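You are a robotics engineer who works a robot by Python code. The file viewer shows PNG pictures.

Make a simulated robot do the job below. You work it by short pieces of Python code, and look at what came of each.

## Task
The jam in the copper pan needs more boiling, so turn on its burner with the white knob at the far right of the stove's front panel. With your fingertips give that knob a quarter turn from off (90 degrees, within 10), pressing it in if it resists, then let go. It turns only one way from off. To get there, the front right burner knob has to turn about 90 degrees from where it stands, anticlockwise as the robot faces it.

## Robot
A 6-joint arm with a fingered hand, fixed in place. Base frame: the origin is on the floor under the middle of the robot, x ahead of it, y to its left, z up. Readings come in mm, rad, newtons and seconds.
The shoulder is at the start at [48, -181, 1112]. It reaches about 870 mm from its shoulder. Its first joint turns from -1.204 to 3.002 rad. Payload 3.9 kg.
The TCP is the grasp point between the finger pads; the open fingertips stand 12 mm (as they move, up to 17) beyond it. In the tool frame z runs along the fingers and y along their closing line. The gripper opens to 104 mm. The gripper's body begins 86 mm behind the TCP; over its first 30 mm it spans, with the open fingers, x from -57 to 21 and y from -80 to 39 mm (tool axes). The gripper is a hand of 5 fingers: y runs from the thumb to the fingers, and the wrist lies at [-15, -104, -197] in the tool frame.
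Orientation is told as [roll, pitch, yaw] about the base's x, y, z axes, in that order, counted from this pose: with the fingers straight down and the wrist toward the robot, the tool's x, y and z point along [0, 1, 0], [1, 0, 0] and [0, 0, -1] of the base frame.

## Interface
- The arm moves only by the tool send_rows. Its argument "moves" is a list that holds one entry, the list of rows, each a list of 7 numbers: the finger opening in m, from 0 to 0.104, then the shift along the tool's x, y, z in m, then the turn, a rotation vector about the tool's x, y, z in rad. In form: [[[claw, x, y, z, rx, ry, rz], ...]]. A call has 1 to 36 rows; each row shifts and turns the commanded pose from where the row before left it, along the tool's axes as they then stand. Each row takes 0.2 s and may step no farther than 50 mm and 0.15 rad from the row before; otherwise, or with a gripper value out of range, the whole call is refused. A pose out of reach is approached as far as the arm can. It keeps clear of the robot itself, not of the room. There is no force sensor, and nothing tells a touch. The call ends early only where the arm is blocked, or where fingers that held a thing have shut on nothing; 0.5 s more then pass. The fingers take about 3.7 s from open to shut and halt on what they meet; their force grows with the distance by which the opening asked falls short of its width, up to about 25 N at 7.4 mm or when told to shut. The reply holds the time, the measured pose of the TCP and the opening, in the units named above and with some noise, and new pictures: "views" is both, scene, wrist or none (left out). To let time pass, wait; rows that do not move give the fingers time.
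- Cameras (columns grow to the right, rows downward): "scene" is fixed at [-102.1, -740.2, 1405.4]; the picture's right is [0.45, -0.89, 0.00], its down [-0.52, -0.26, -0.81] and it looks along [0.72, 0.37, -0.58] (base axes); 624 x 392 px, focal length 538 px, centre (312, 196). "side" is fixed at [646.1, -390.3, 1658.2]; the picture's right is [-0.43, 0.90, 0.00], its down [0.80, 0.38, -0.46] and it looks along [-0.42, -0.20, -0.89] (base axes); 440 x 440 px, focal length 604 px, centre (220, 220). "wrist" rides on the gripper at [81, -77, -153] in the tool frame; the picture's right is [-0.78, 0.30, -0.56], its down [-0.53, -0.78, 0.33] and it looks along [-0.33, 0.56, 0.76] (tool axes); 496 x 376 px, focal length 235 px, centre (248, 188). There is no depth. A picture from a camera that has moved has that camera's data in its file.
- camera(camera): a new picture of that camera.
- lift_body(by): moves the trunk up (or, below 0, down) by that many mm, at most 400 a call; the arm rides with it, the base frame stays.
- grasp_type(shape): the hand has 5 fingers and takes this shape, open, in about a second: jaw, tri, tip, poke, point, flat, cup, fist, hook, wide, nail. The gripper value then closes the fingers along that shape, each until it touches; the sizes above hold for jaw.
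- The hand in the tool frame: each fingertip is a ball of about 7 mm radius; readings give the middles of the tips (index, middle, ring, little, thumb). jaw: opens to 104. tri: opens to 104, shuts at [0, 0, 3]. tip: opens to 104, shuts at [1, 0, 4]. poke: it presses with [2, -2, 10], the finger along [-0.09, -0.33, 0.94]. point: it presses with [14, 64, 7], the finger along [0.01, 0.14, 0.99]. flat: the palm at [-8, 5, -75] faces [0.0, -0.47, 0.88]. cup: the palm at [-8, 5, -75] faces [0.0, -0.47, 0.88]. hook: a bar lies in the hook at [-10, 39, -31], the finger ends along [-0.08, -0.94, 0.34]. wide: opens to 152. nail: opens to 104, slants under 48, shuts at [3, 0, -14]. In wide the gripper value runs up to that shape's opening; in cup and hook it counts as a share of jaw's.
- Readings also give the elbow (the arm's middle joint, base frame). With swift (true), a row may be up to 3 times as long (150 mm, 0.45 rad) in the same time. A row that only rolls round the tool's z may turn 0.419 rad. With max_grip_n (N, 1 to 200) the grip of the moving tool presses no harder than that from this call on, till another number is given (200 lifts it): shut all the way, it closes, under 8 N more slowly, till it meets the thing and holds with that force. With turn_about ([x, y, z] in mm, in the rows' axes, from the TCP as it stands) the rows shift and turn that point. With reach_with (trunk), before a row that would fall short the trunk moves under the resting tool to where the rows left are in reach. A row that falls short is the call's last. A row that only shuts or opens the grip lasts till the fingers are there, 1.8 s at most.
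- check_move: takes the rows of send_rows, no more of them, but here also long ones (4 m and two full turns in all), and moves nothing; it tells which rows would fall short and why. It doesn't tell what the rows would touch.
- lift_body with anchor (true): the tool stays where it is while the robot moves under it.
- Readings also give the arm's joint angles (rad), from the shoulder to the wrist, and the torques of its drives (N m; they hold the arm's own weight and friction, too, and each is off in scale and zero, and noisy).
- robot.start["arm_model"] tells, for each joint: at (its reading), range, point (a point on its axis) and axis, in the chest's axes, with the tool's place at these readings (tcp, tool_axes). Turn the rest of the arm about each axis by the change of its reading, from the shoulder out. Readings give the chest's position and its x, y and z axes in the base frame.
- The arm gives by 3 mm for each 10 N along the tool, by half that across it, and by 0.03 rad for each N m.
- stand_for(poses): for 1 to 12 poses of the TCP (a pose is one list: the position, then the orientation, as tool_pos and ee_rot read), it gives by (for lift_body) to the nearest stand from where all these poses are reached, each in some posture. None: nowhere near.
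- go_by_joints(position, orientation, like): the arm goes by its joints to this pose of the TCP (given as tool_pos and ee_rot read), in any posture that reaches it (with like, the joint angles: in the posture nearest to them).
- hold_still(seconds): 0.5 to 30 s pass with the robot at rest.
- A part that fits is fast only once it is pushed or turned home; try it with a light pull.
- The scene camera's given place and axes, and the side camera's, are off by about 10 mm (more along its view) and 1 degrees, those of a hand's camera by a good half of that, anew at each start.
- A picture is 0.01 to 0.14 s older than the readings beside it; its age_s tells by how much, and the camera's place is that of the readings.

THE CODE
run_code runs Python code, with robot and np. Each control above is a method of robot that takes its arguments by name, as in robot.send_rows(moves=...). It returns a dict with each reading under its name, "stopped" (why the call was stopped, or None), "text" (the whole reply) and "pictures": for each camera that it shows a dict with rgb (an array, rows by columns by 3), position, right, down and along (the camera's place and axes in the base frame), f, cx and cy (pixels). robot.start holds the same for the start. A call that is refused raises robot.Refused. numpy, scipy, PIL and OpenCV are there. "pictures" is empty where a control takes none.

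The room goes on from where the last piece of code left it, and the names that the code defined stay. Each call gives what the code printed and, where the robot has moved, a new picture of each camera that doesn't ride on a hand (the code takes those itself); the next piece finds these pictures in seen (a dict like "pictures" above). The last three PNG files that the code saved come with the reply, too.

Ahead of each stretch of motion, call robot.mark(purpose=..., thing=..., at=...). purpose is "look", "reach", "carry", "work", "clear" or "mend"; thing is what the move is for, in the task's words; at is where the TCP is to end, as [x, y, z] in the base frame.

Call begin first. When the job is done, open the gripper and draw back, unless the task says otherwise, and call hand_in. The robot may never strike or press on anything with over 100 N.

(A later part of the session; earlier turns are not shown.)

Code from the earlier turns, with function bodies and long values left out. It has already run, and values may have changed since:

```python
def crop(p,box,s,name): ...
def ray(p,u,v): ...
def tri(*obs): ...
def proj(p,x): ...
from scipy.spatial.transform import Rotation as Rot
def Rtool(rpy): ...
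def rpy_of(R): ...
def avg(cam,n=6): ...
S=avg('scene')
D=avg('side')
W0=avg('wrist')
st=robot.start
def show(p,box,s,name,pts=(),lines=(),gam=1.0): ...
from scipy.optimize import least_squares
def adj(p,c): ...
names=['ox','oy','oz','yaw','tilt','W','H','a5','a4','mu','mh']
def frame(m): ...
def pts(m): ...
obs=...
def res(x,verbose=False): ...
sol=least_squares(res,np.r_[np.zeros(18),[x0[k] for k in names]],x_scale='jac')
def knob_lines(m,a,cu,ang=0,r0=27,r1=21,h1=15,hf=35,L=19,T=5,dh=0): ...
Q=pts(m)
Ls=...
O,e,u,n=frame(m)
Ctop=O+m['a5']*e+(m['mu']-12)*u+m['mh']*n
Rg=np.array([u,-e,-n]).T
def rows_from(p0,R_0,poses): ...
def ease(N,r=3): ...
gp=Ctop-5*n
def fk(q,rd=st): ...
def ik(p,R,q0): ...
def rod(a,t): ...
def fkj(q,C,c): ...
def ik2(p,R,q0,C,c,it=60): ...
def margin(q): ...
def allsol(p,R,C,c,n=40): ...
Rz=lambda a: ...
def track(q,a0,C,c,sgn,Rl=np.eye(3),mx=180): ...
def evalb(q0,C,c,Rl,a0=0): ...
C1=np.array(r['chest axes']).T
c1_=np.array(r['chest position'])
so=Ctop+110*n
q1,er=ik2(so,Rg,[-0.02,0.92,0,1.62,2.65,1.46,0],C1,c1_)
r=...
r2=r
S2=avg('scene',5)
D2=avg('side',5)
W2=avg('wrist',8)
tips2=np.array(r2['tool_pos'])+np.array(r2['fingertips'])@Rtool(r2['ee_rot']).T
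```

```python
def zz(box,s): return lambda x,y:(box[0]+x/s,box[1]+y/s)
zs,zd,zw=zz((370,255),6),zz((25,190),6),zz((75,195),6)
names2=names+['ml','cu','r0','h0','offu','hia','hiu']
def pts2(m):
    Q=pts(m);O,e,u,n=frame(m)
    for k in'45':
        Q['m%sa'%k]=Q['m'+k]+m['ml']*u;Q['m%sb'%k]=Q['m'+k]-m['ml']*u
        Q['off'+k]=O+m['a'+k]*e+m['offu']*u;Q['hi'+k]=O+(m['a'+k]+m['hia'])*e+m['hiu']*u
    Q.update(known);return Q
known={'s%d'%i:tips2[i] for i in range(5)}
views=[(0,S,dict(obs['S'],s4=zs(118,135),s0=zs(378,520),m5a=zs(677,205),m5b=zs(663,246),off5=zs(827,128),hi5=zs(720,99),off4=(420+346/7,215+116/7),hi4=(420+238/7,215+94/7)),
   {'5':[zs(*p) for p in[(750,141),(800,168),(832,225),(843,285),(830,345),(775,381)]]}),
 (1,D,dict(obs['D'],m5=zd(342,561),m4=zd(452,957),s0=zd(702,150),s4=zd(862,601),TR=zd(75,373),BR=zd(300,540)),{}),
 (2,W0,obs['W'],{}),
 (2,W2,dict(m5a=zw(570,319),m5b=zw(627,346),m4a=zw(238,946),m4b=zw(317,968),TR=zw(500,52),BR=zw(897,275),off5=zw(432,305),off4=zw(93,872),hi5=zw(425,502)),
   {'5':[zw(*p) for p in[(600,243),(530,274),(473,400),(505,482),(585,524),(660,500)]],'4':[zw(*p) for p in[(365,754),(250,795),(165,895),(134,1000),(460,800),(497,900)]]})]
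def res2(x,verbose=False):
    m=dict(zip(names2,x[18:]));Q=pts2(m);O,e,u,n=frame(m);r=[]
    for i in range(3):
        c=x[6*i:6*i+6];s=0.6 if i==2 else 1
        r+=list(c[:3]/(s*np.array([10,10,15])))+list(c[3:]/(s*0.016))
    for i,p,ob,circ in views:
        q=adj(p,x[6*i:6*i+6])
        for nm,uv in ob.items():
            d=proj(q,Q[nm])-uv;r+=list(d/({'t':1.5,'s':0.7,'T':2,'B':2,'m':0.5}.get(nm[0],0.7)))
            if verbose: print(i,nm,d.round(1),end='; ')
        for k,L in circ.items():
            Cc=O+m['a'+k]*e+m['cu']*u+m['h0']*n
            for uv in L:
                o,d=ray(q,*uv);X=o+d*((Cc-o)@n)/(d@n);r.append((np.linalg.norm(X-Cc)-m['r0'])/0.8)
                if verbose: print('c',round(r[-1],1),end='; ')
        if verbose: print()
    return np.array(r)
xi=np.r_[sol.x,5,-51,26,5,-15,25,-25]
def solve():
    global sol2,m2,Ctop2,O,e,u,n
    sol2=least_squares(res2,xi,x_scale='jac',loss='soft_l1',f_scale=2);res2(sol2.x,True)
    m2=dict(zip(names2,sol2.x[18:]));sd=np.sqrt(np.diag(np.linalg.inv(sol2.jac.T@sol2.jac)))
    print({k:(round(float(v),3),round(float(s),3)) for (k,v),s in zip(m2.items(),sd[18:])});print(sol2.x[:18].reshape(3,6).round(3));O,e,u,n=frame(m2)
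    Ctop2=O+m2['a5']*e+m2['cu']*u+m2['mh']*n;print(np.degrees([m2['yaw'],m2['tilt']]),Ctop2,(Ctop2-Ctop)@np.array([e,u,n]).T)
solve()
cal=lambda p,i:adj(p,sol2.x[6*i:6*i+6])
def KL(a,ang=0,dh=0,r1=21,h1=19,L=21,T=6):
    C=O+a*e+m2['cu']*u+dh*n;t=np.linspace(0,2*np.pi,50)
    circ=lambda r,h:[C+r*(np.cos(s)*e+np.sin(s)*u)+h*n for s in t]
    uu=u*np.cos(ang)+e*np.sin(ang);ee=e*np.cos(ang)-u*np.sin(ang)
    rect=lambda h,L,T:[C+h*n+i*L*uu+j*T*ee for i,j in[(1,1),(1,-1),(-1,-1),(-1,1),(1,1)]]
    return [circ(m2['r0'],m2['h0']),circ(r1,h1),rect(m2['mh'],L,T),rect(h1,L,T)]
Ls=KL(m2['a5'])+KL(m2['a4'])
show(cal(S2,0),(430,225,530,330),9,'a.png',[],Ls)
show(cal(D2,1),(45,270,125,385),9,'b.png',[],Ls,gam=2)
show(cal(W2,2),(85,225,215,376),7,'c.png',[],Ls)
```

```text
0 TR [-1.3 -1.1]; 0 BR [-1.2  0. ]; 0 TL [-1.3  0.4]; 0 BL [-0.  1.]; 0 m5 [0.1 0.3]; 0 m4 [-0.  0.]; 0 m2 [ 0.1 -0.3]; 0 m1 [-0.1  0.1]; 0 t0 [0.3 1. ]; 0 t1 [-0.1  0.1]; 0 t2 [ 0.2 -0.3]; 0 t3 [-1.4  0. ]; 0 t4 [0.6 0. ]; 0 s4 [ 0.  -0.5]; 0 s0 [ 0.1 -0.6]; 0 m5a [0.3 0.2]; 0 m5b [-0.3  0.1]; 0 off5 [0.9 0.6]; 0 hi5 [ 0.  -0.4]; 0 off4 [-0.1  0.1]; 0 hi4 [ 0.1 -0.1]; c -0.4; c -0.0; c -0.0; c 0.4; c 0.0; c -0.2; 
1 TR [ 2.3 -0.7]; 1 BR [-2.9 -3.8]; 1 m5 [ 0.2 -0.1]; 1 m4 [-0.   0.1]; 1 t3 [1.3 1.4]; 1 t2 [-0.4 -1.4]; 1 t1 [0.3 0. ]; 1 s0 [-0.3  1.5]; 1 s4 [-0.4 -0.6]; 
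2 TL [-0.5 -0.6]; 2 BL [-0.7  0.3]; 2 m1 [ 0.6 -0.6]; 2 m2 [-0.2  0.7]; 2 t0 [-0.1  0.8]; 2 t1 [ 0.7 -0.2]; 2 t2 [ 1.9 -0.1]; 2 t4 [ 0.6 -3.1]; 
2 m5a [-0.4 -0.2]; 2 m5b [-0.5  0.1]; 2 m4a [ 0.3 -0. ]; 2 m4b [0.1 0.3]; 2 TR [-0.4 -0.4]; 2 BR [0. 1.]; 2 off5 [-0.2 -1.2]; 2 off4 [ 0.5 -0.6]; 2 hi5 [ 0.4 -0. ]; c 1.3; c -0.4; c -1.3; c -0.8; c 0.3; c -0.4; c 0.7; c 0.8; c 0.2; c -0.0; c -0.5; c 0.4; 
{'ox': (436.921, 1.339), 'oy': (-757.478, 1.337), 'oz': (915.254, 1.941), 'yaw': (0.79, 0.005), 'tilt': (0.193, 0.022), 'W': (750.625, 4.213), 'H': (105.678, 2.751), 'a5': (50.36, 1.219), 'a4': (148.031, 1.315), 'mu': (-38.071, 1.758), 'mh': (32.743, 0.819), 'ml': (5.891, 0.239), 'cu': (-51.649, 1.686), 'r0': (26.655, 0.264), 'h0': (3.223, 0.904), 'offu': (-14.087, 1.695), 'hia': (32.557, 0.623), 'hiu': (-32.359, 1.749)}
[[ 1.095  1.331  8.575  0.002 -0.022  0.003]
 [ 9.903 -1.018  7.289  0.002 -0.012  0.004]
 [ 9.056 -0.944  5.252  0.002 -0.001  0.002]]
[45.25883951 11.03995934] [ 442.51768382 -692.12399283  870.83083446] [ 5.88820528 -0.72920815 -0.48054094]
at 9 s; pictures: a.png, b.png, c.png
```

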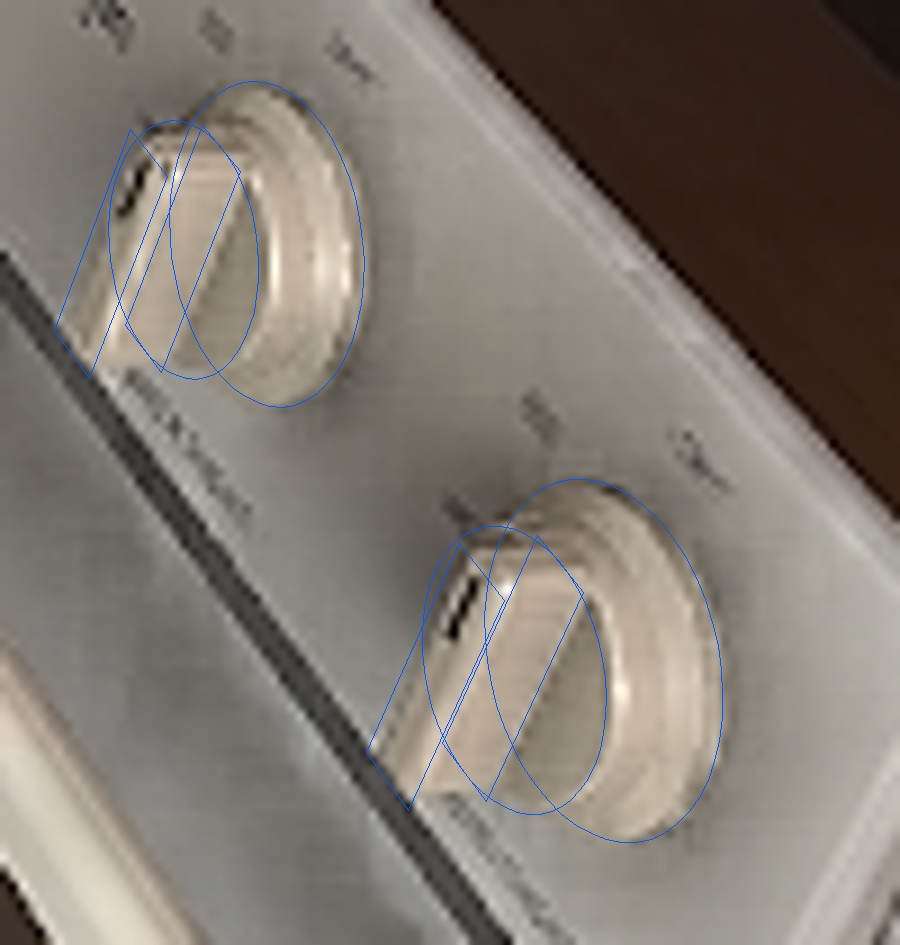

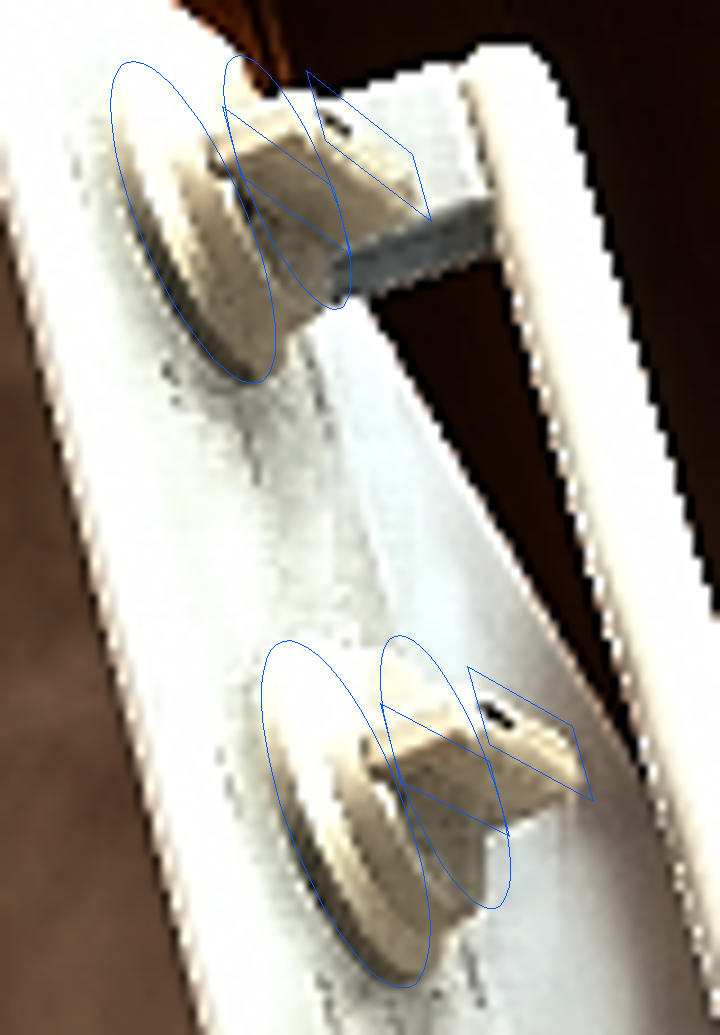

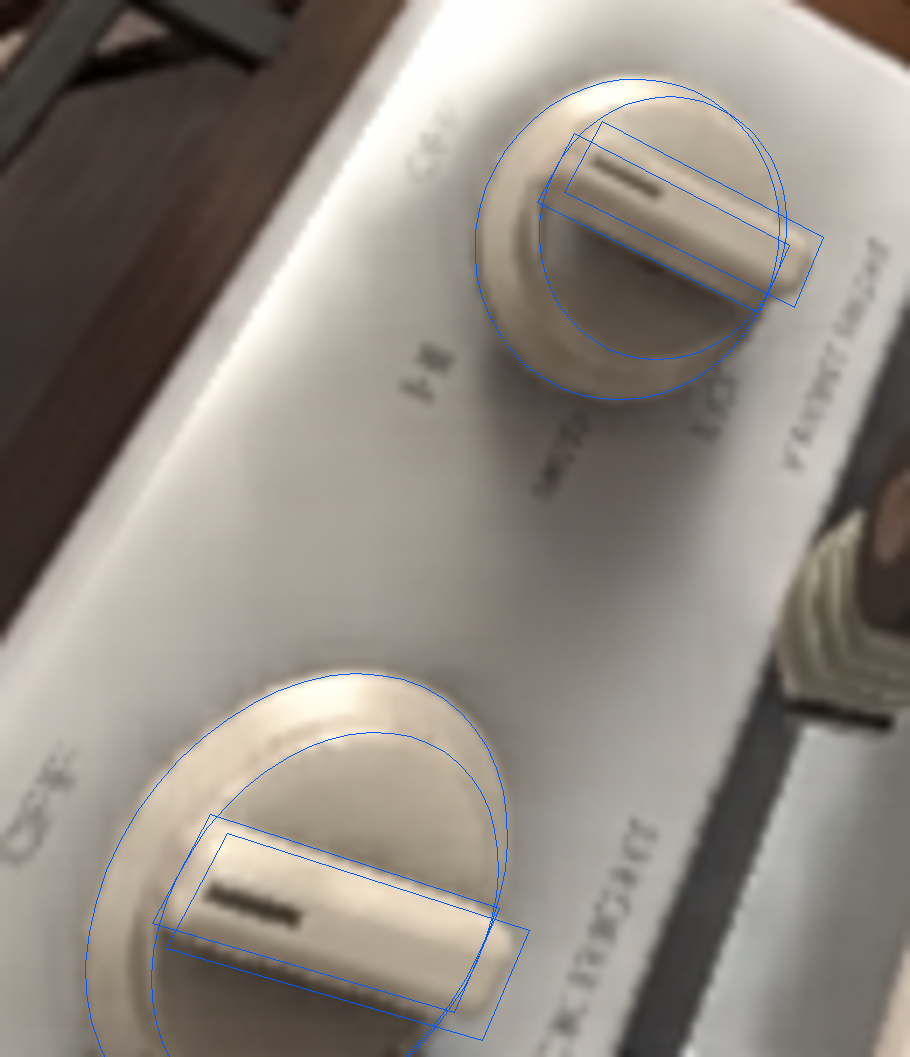

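```python
mm=dict(m2,tilt=np.radians(11.8));_,E,U,Nn=frame(mm)
Rg2=np.array([U,-E,-Nn]).T
tgt=Ctop2+26*Nn
robot.mark(purpose='reach',thing='front right burner knob',at=[float(v) for v in (Ctop2-3*Nn).round()])
r=robot.grasp_type(shape='tri');print(r['fingertips'],r['tool_pos'],r['ee_rot'])
pc,Rc=so.copy(),Rg.copy()   # commanded pose
def seg(p1,R1,g0,g1,N,r=3):
    rv=Rot.from_matrix(Rc.T@R1).as_rotvec()
    return [(g0+(g1-g0)*(i+1)/N,pc+(p1-pc)*s,Rc@Rot.from_rotvec(rv*s).as_matrix()) for i,s in enumerate(ease(N,r))]
path=seg(tgt,Rg2,0.100,0.030,12)
chk=[(0.03,Ctop2-4*Nn,Rg2)]+[(0.03,Ctop2-10*Nn,Rg2@Rz(-a)) for a in np.radians(np.linspace(0,105,8))]+[(0.03,Ctop2+100*Nn,Rg2@Rz(-np.radians(95)))]
ck=robot.check_move(moves=[rows_from(pc,Rc,path+chk)]);print(ck['text'])
def go(path,**kw):
    global pc,Rc
    r=robot.send_rows(moves=[rows_from(pc,Rc,path)],**kw);pc,Rc=path[-1][1],path[-1][2];print(r['text'])
    print('err tool axes',(Rc.T@(np.array(r['tool_pos'])-pc)).round(1),Rot.from_matrix(Rc.T@Rtool(r['ee_rot'])).as_rotvec().round(3));return r
if 'would fall short: row' not in ck['text']:
    r3=go(path)
    S3=avg('scene',4);D3=avg('side',4);W3=avg('wrist',6)
    tips3=np.array(r3['tool_pos'])+np.array(r3['fingertips'])@Rtool(r3['ee_rot']).T
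    Ls=KL(m2['a5'],h1=16.5)
    show(cal(S3,0),(420,250,540,360),8,'a.png',tips3,Ls)
    show(cal(D3,1),(45,235,165,335),8,'b.png',tips3,Ls,gam=1.5)
    show(cal(W3,2),(150,185,290,315),7,'c.png',tips3,Ls)
```

```text
[[8.6, 57.1, 3.4], [-9.9, 58.9, 3.7], [-25.0, -6.6, -51.0], [-37.6, -8.9, -56.4], [0.1, -59.5, 1.3]] [362.9, -620.5, 895.7] [1.35, 0.0, -2.355]
every row is in reach
fingertips at the last pose, as now bent (base frame): [[392.0, -624.0, 947.0], [382.0, -637.0, 949.0], [319.0, -605.0, 897.0], [307.0, -610.0, 897.0], [362.0, -619.0, 832.0]]
t: 13.0
tool_pos: [425.3, -674.5, 875.0]
ee_rot: [1.363, 0.001, -2.351]
opening: 35.4
shape: tri
fingertips: [[8.4, 33.6, 3.6], [-8.9, 22.4, 3.5], [-24.7, -6.6, -54.6], [-36.2, -8.3, -62.0], [-0.2, -23.4, 3.7]]
joint angles: [0.091, 0.801, 0.0, 1.44, 2.529, 1.34, -0.122]
joint torques: [8.64, 11.73, 0.93, 4.97, -0.89, 0.11, -0.02]
elbow: [63.9, -420.3, 999.9]
joints allow a turn about the tool's z of: [0.349, -3.491]
trunk travel left (down, up): [-333.0, 124.0]
chest position: [-18.2, -5.5, 1229.1]
chest axes: [[0.9991, 0.0002, -0.0424], [0.0, 1.0, 0.004], [0.0424, -0.004, 0.9991]]
err tool axes [-1.  -0.4  1. ] [ 0.001 -0.002  0.001]
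at 13 s; pictures: scene, side, a.png, b.png, c.png
```

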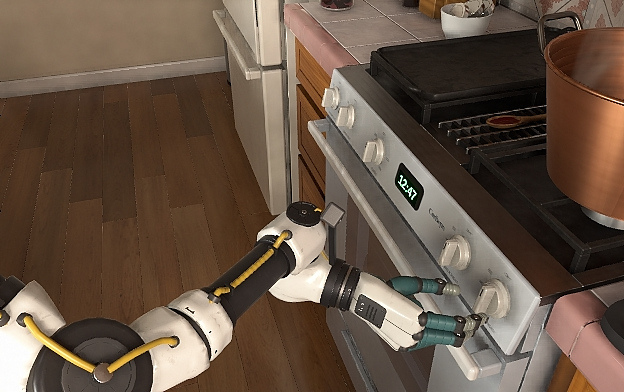

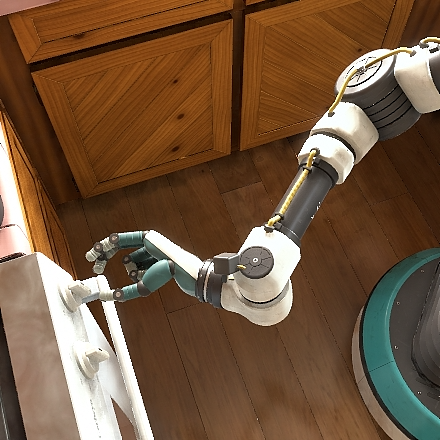

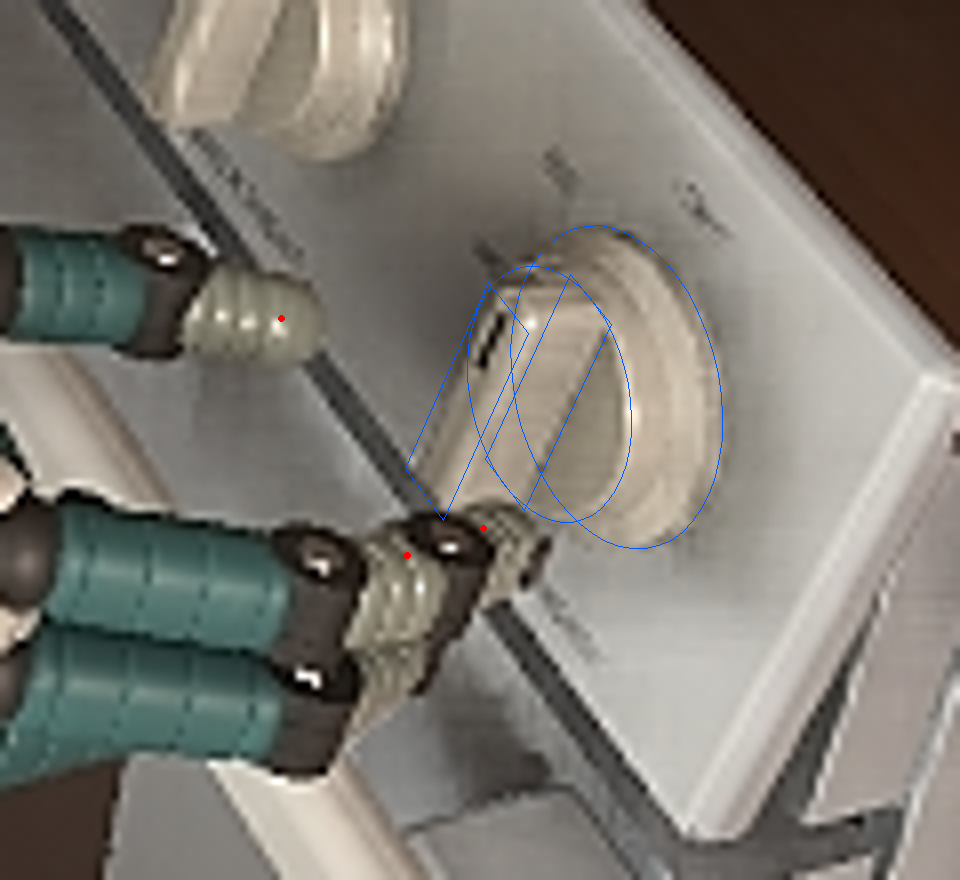

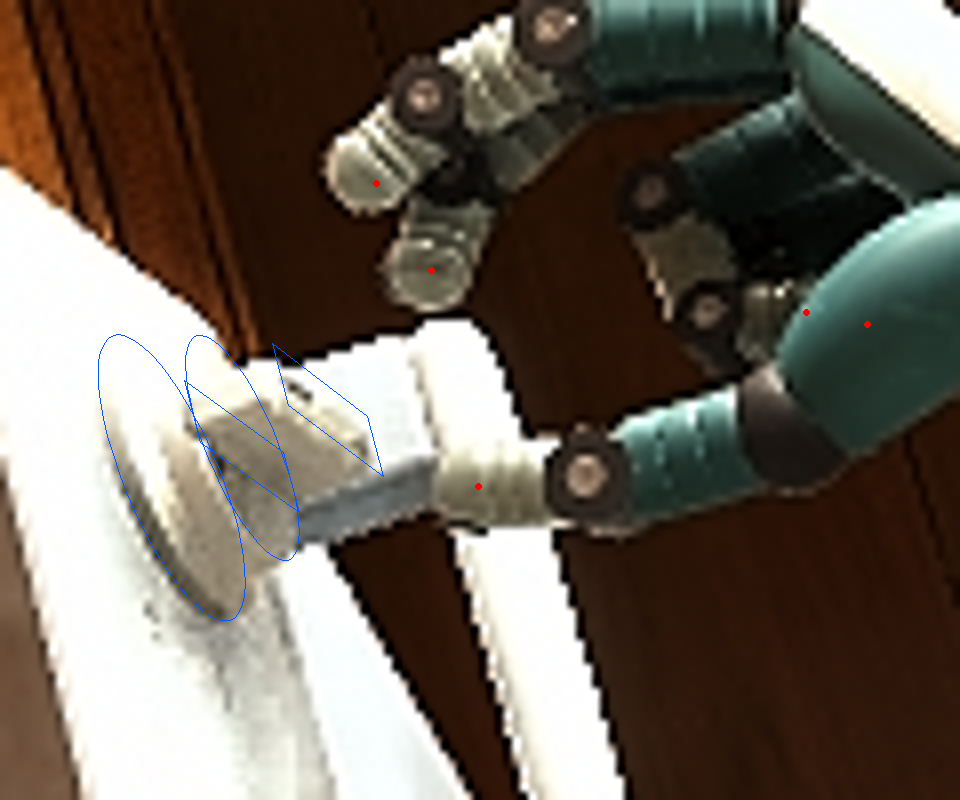

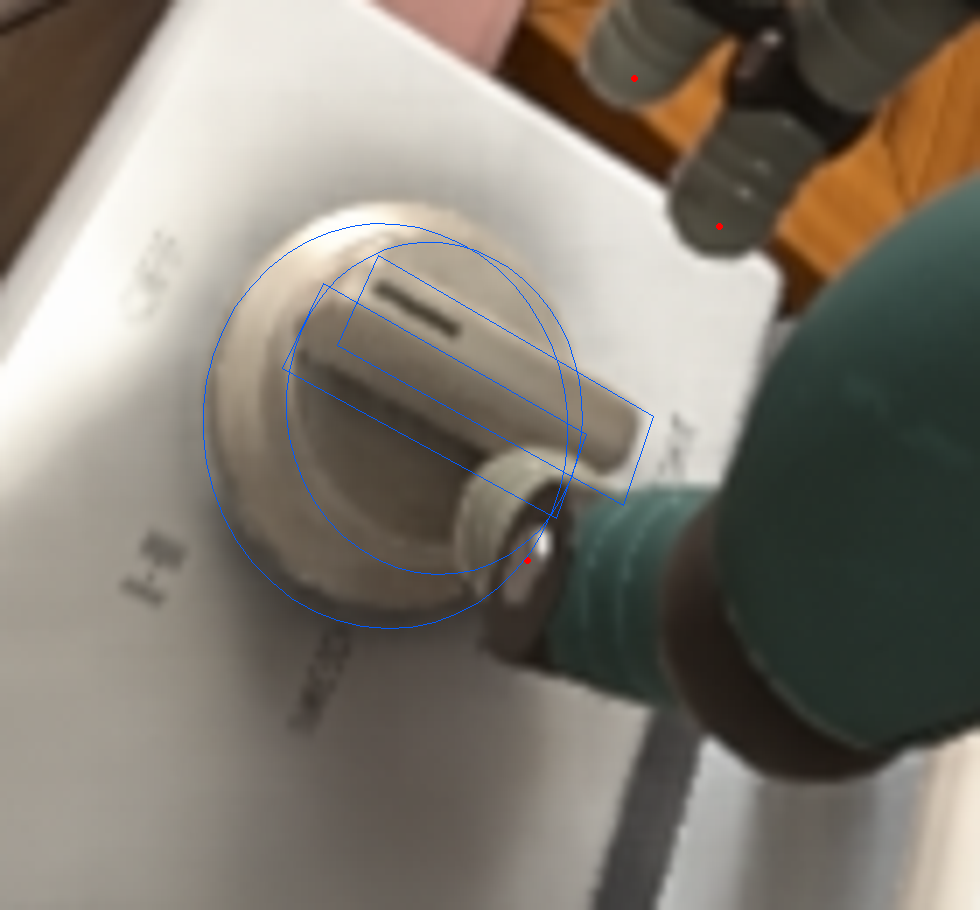

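```python
w=robot.camera(camera='wrist');print({k:v for k,v in w.items() if k!='pictures'})
print(robot.check_move(moves=[[[0.03,0,0,0,0,0,0]]])['text'])
S3=avg('scene',4);D3=avg('side',4);W3=avg('wrist',8)
show(cal(S3,0),(420,250,540,360),8,'a.png',tips3)
show(cal(D3,1),(45,235,165,335),8,'b.png',tips3,gam=1.5)
show(cal(W3,2),(150,185,290,315),7,'c.png',tips3)
print(tips3.round(1))
```

```text
{'stopped': None, 'text': 'taken', 'taken': ''}
every row is in reach
fingertips at the last pose, as now bent (base frame): [[405.0, -701.0, 884.0], [410.0, -691.0, 867.0], [387.0, -627.0, 863.0], [382.0, -620.0, 854.0], [443.0, -660.0, 875.0]]
[[ 405.4 -702.1  882.4]
 [ 410.7 -691.5  865.5]
 [ 388.4 -628.6  862.1]
 [ 382.7 -620.7  852.4]
 [ 444.3 -660.4  874.1]]
at 13 s; pictures: scene, side, a.png, b.png, c.png
```

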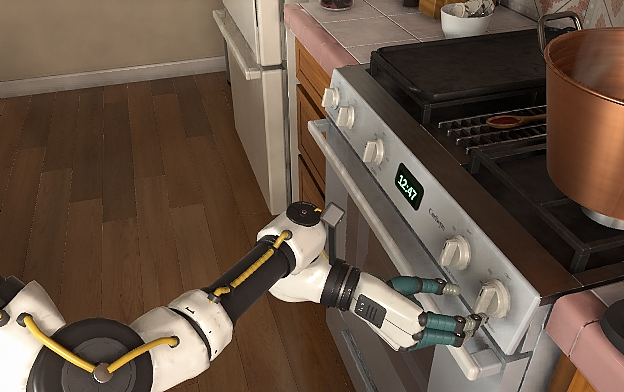

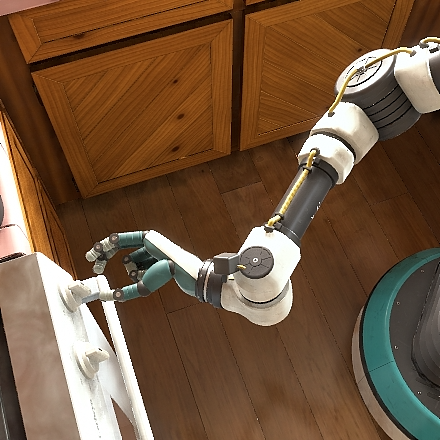

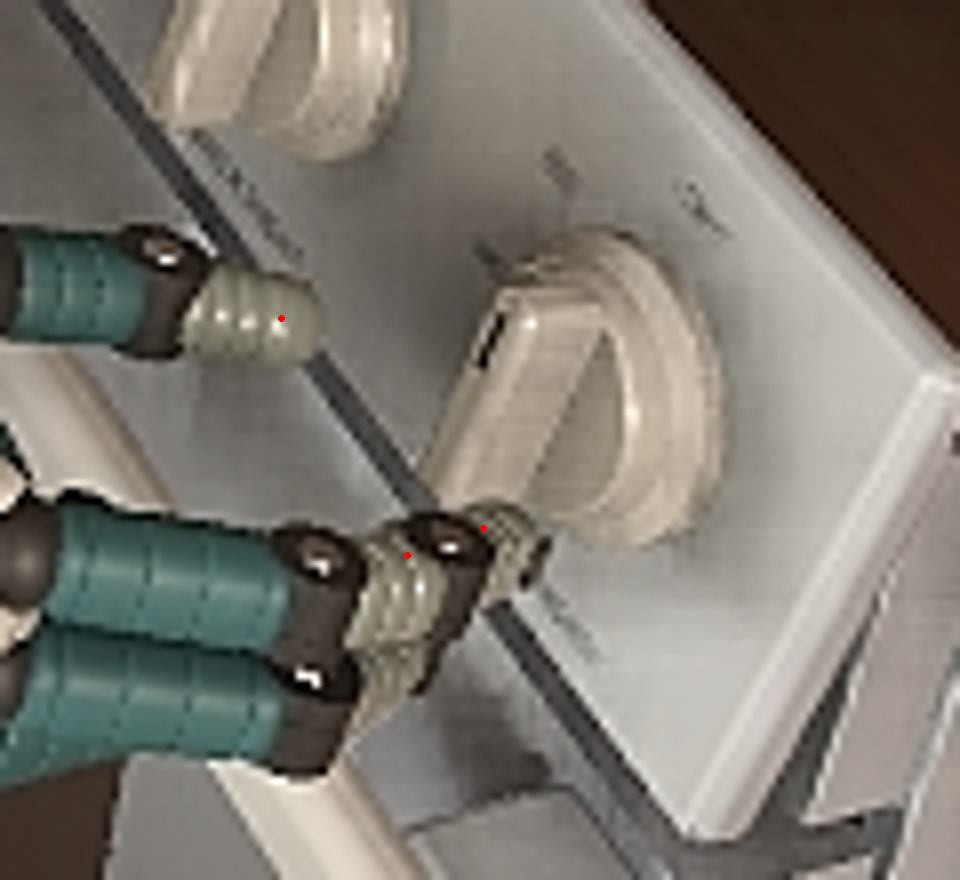

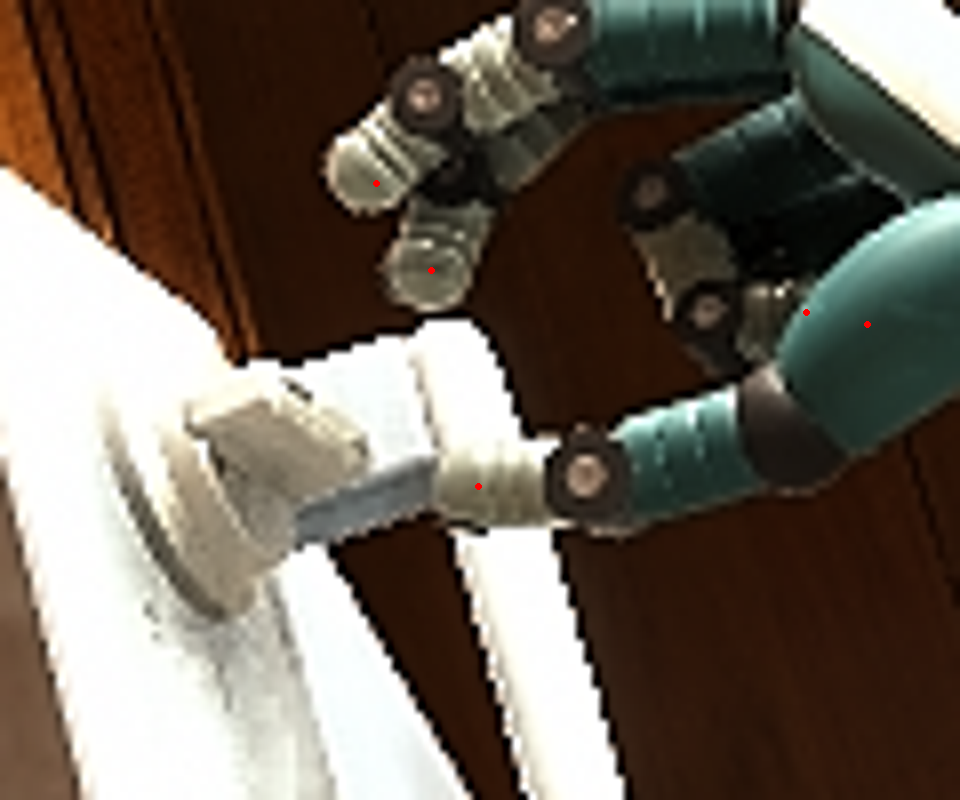

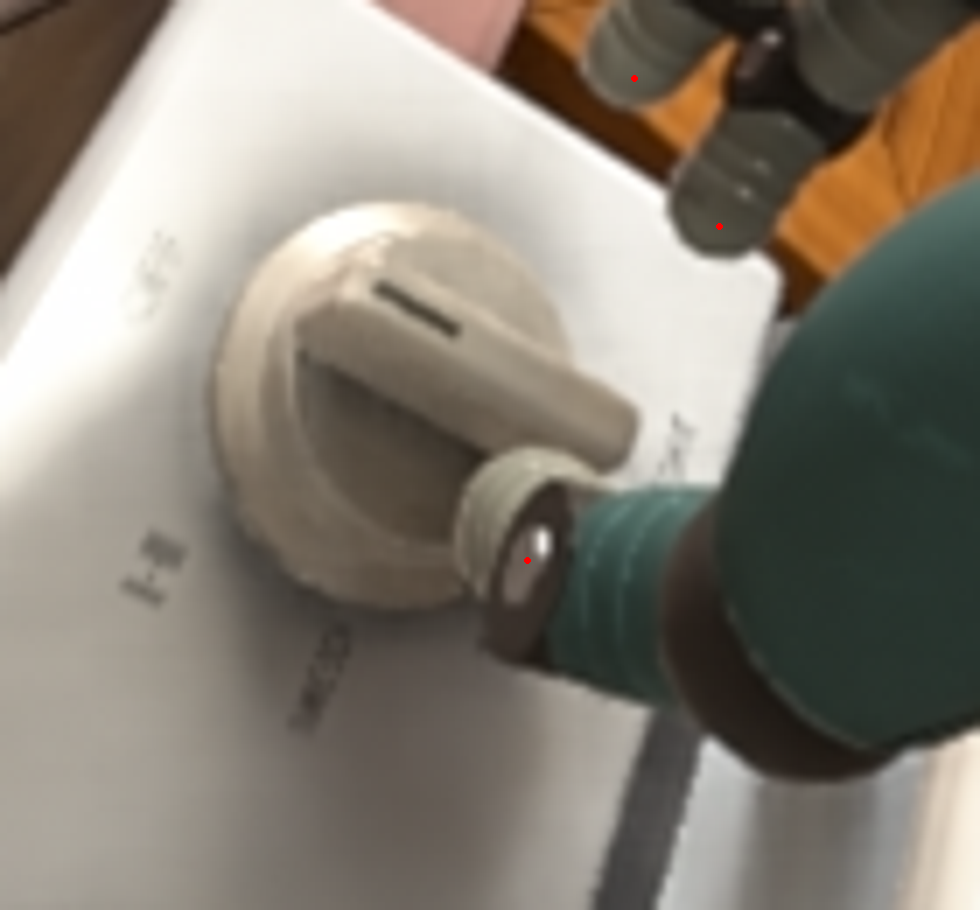

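```python
zs,zd,zw=zz((420,250),8),zz((45,235),8),zz((150,185),7)
known.update({'s3%d'%i:tips3[i] for i in range(5)})
views=views[:4]+[(0,S3,dict(s34=zs(279,320),s30=zs(492,545)),{}),(1,D3,dict(s30=zd(366,174),s31=zd(427,270),s34=zd(476,486)),{}),
 (2,W3,dict(s30=zw(630,62),s31=zw(720,207),s34=zw(528,528),m5a=zw(376,285),m5b=zw(459,331),off5=zw(150,277),hi5=zw(155,570),BR=zw(783,270)),{'5':[zw(*p) for p in[(385,201),(280,245),(213,400),(250,535),(380,609),(480,232)]]})]
xi=sol2.x;Cold=Ctop2.copy();solve();print('shift in tool axes',Rg2.T@(Ctop2-Cold))
for Wx,rx in((W0,st),(W2,r2),(W3,r3)): print(Rtool(rx['ee_rot']).T@(Wx['position']-rx['tool_pos']))
Ls=KL(m2['a5'],h1=m2['mh']-16,L=20.5,T=5.5)
show(cal(S3,0),(420,250,540,360),8,'a.png',tips3,Ls)
show(cal(D3,1),(45,235,165,335),8,'b.png',tips3,Ls,gam=1.5)
show(cal(W3,2),(150,185,290,315),7,'c.png',tips3,Ls)
```

```text
0 TR [-1.1 -1.6]; 0 BR [-1.4 -0.3]; 0 TL [-0.9  0.5]; 0 BL [0.  0.5]; 0 m5 [-0.   0.4]; 0 m4 [-0.   0.1]; 0 m2 [-0.  -0.5]; 0 m1 [0.1 0.1]; 0 t0 [-0.1  1.1]; 0 t1 [-0.5  0.2]; 0 t2 [-0.2 -0.3]; 0 t3 [-1.7 -0. ]; 0 t4 [-0.  -0.4]; 0 s4 [ 0.3 -0.2]; 0 s0 [ 0.7 -0.6]; 0 m5a [0.3 0.3]; 0 m5b [-0.4  0.1]; 0 off5 [0.9 0.7]; 0 hi5 [ 0.1 -0.3]; 0 off4 [-0.1  0.3]; 0 hi4 [0.2 0.1]; c -0.4; c -0.1; c 0.1; c 0.7; c 0.4; c -0.6; 
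1 TR [ 2.4 -1.3]; 1 BR [-2.5 -5. ]; 1 m5 [ 0.4 -0.4]; 1 m4 [-0.2  0.2]; 1 t3 [1.5 1.5]; 1 t2 [-0.3 -1.4]; 1 t1 [ 0.4 -0. ]; 1 s0 [-0.8  1.2]; 1 s4 [-0.8 -0.8]; 
2 TL [-0.9  0.4]; 2 BL [-0.6  0.8]; 2 m1 [ 0.2 -0.1]; 2 m2 [-0.7  0.4]; 2 t0 [-0.1 -1.3]; 2 t1 [ 0.7 -2.3]; 2 t2 [ 1.9 -2.2]; 2 t4 [ 1.4 -7.1]; 
2 m5a [ 0.2 -0.8]; 2 m5b [ 0.  -0.5]; 2 m4a [ 0.1 -0.1]; 2 m4b [-0.1  0.3]; 2 TR [-0.2 -0.9]; 2 BR [0.2 0.3]; 2 off5 [ 0.4 -1.6]; 2 off4 [ 0.4 -0.5]; 2 hi5 [ 0.8 -0.7]; c 0.5; c -0.6; c -0.7; c -0.0; c 0.8; c -0.6; c 0.7; c 0.6; c -0.2; c -0.5; c -0.5; c 0.1; 
0 s34 [0.8 0.2]; 0 s30 [-0.4 -1.9]; 
1 s30 [0.8 1.1]; 1 s31 [ 0.1 -0.1]; 1 s34 [-0.1 -0.1]; 
2 s30 [ 0.8 -0.2]; 2 s31 [0.2 0.2]; 2 s34 [0.5 1.2]; 2 m5a [-0.4  0.3]; 2 m5b [-0.5  0.5]; 2 off5 [-0.2 -0.6]; 2 hi5 [-0.5  0.7]; 2 BR [0.1 0.8]; c 1.4; c 0.1; c -1.1; c -0.3; c -0.6; c 0.8; 
{'ox': (436.099, 1.112), 'oy': (-756.575, 1.116), 'oz': (916.232, 1.741), 'yaw': (0.782, 0.004), 'tilt': (0.203, 0.02), 'W': (757.523, 3.867), 'H': (104.283, 2.425), 'a5': (50.226, 1.139), 'a4': (148.098, 1.227), 'mu': (-38.966, 1.755), 'mh': (32.32, 0.74), 'ml': (5.834, 0.194), 'cu': (-51.914, 1.686), 'r0': (26.639, 0.23), 'h0': (3.241, 0.805), 'offu': (-14.667, 1.687), 'hia': (32.275, 0.493), 'hiu': (-32.537, 1.718)}
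[[ 0.113  6.984 10.562  0.01  -0.02   0.004]
 [ 8.34  -2.558  7.793 -0.    -0.009  0.005]
 [ 9.219  4.244  4.483  0.017 -0.003  0.01 ]]
[44.81591871 11.65836881] [ 442.02308112 -691.2781973   871.91942711] [6.13588031 0.14126708 0.70521133]
shift in tool axes [ 0.87199693 -0.25261008 -1.14928037]
[  80.93004113  -78.17132193 -151.94105064]
[  80.62805917  -77.99826068 -153.81055687]
[  81.77035795  -76.45919484 -152.26204414]
at 13 s; pictures: a.png, b.png, c.png
```

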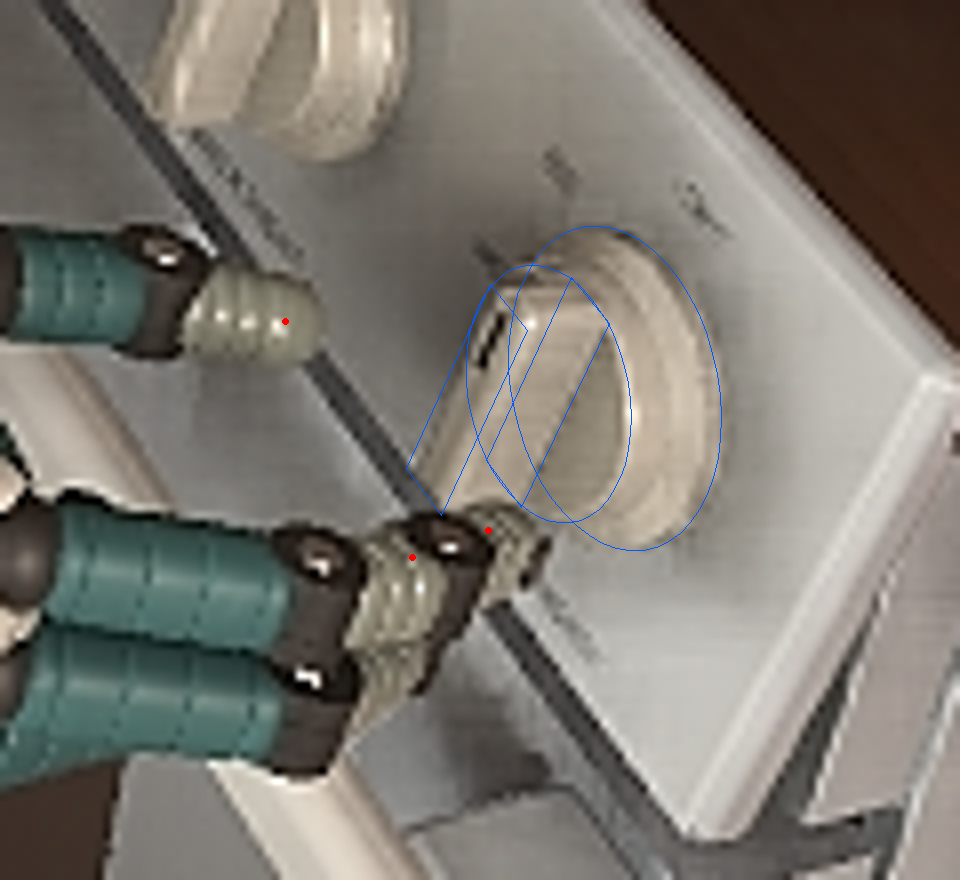

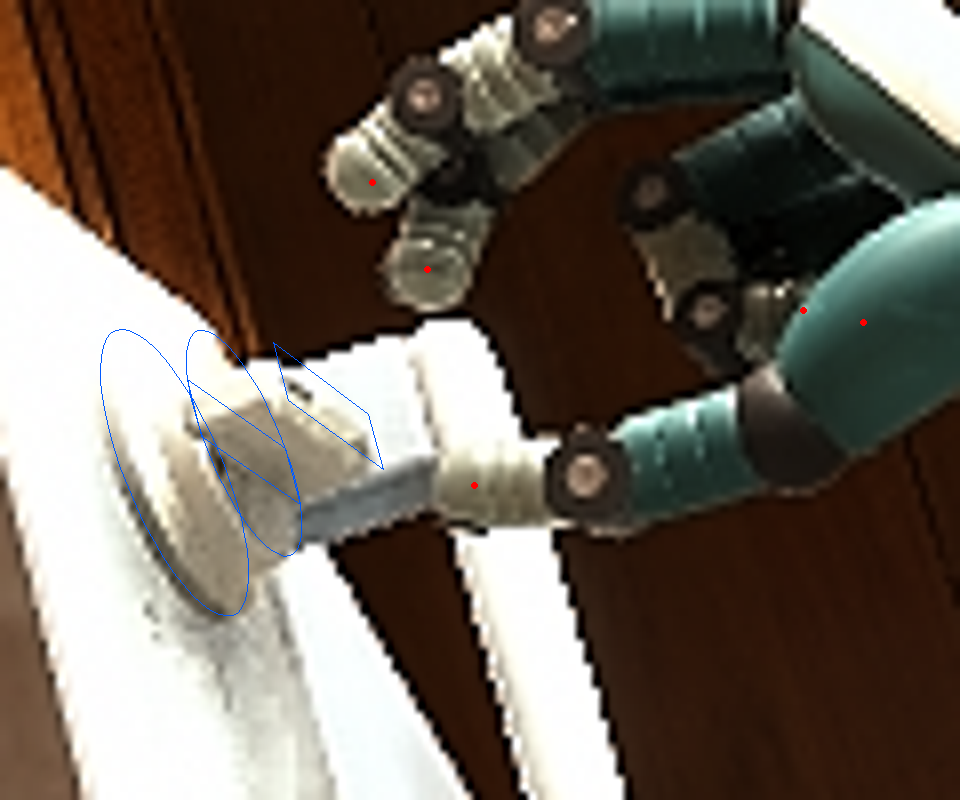

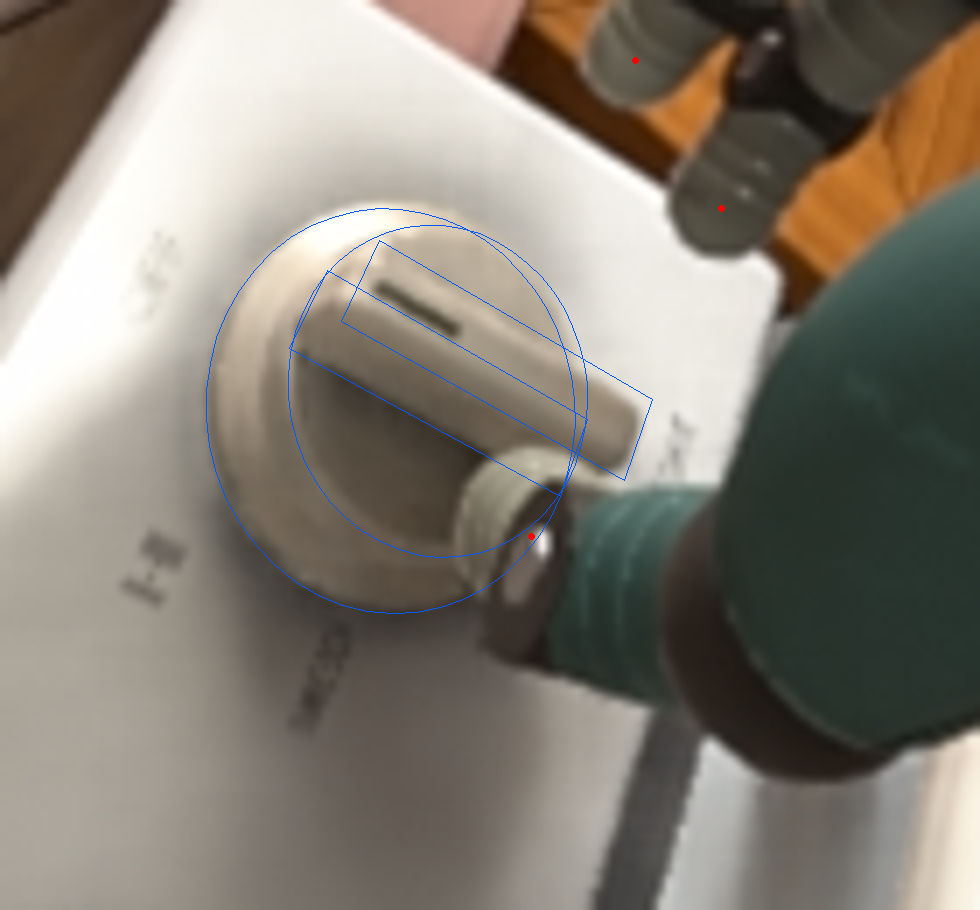

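```python
K=np.array([442.2,-691.8,871.8])
mm=dict(m2,tilt=np.radians(11.8),yaw=np.radians(45));_,E,U,Nn=frame(mm);Rg2=np.array([U,-E,-Nn]).T
G=K-3.2*Nn
robot.mark(purpose='reach',thing='front right burner knob',at=[float(v) for v in G.round(1)])
path=seg(G,Rg2,0.030,0.022,4,2)+[(0.0,G,Rg2)]
r4=go(path)
def look(r,ang=0,dh=0):
    global Sx,Dx,Wx
    Sx=avg('scene',3);Dx=avg('side',3);Wx=avg('wrist',4)
    tp=np.array(r['tool_pos'])+np.array(r['fingertips'])@Rtool(r['ee_rot']).T
    Ls=KL(m2['a5'],ang=np.radians(ang),dh=dh,h1=m2['mh']-16,L=20.5,T=5.5)
    show(cal(Sx,0),(420,250,540,360),8,'a.png',tp,Ls)
    show(cal(Dx,1),(35,235,155,335),8,'b.png',tp,Ls,gam=1.5)
    show(cal(Wx,2),(160,175,300,305),7,'c.png',tp,Ls)
look(r4)
```

```text
t: 15.9
tool_pos: [443.9, -694.5, 870.5]
ee_rot: [1.36, -0.002, -2.354]
opening: 6.8
shape: tri
fingertips: [[9.9, 8.3, 2.5], [-5.5, 8.4, 3.1], [-24.8, -6.6, -63.5], [-36.1, -7.6, -68.0], [1.4, -11.1, 1.1]]
joint angles: [0.194, 0.768, 0.0, 1.299, 2.487, 1.25, -0.134]
joint torques: [11.3, 12.03, 0.94, 7.03, -1.09, -0.74, 0.03]
elbow: [88.0, -411.2, 999.0]
joints allow a turn about the tool's z of: [0.349, -5.236]
trunk travel left (down, up): [-333.0, 124.0]
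chest position: [-19.4, -4.4, 1227.9]
chest axes: [[0.9991, 0.0001, -0.0425], [0.0001, 1.0, 0.0047], [0.0425, -0.0047, 0.9991]]
err tool axes [-0.6  0.7  0.1] [ 0.002 -0.005 -0.002]
at 16 s; pictures: scene, side, a.png, b.png, c.png
```

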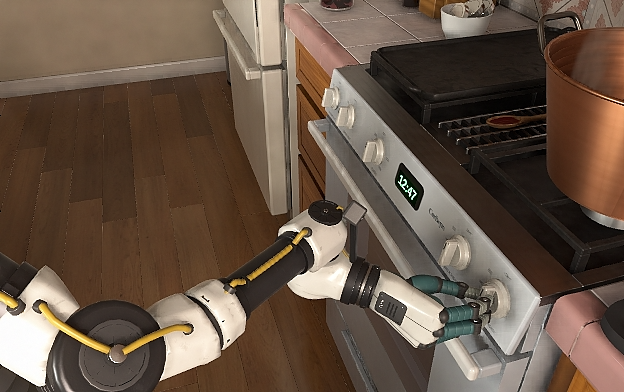

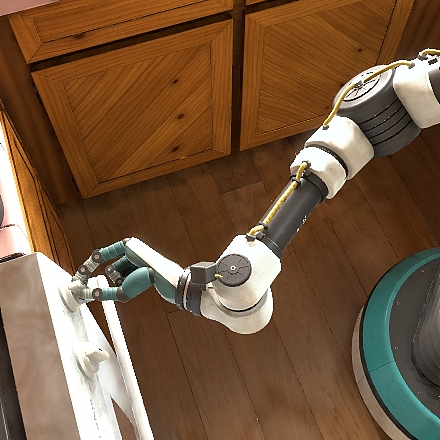

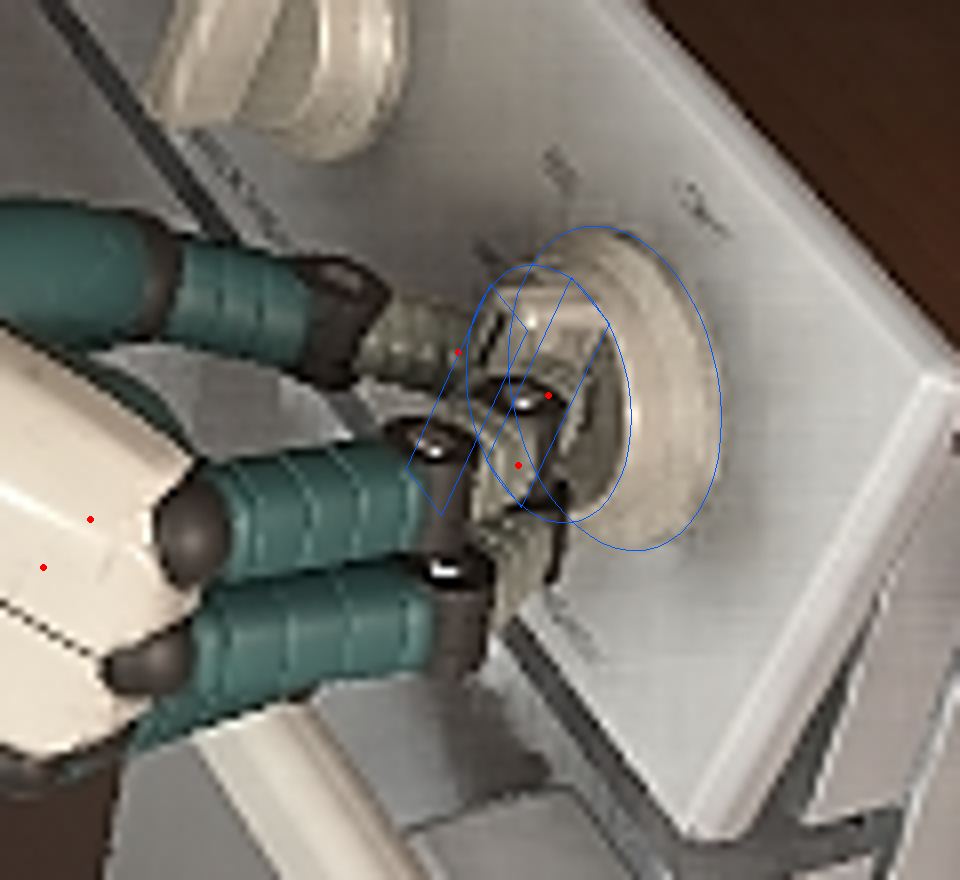

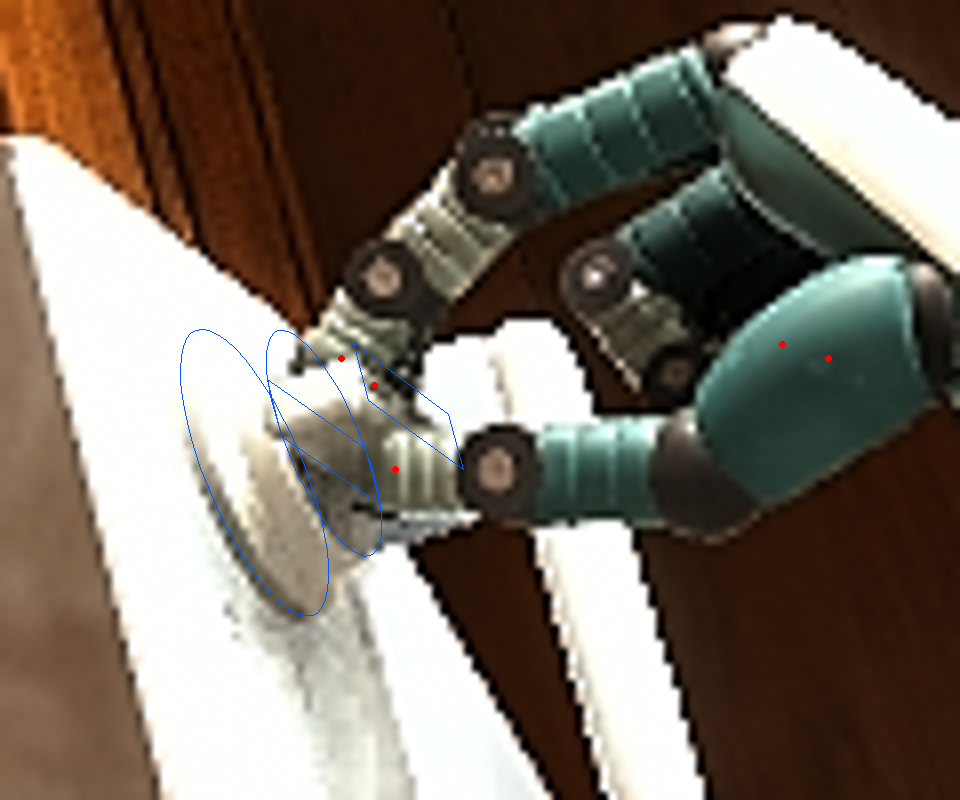

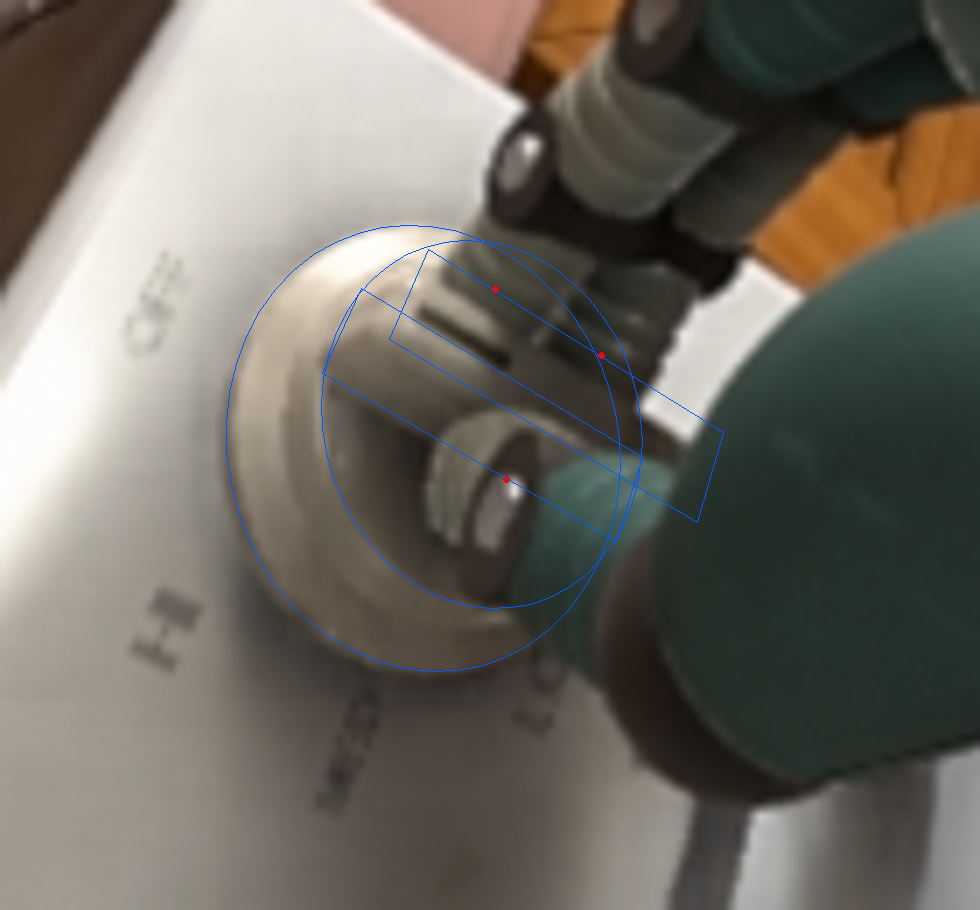

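```python
S4,D4,W4=Sx,Dx,Wx
Gp=G-6*Nn
robot.mark(purpose='work',thing='front right burner knob',at=[float(v) for v in Gp.round(1)])
path=[(0,G-d*Nn,Rg2) for d in(2.5,5,6)]+[(0,Gp,Rg2@Rz(-np.radians(a))) for a in(3,9,15)]
r5=go(path)
look(r5,15,-3)
```

```text
t: 17.5
tool_pos: [443.3, -696.2, 870.5]
ee_rot: [1.36, -0.251, -2.305]
opening: 6.8
shape: tri
fingertips: [[9.4, 7.7, 4.4], [-5.6, 7.2, 3.1], [-24.3, -5.0, -65.1], [-36.1, -4.8, -70.0], [3.8, -12.3, 1.7]]
joint angles: [0.199, 0.714, 0.0, 1.236, 2.25, 1.19, -0.227]
joint torques: [12.17, 12.4, 0.93, 6.17, -1.1, -1.76, -0.11]
elbow: [89.9, -398.3, 985.6]
joints allow a turn about the tool's z of: [0.698, -4.887]
trunk travel left (down, up): [-333.0, 124.0]
chest position: [-20.7, -3.3, 1228.5]
chest axes: [[0.9992, -0.0001, -0.0408], [0.0002, 1.0, 0.0024], [0.0408, -0.0024, 0.9992]]
err tool axes [-1.1  2.1 -5.1] [-0.002  0.001  0.006]
at 18 s; pictures: scene, side, a.png, b.png, c.png
```

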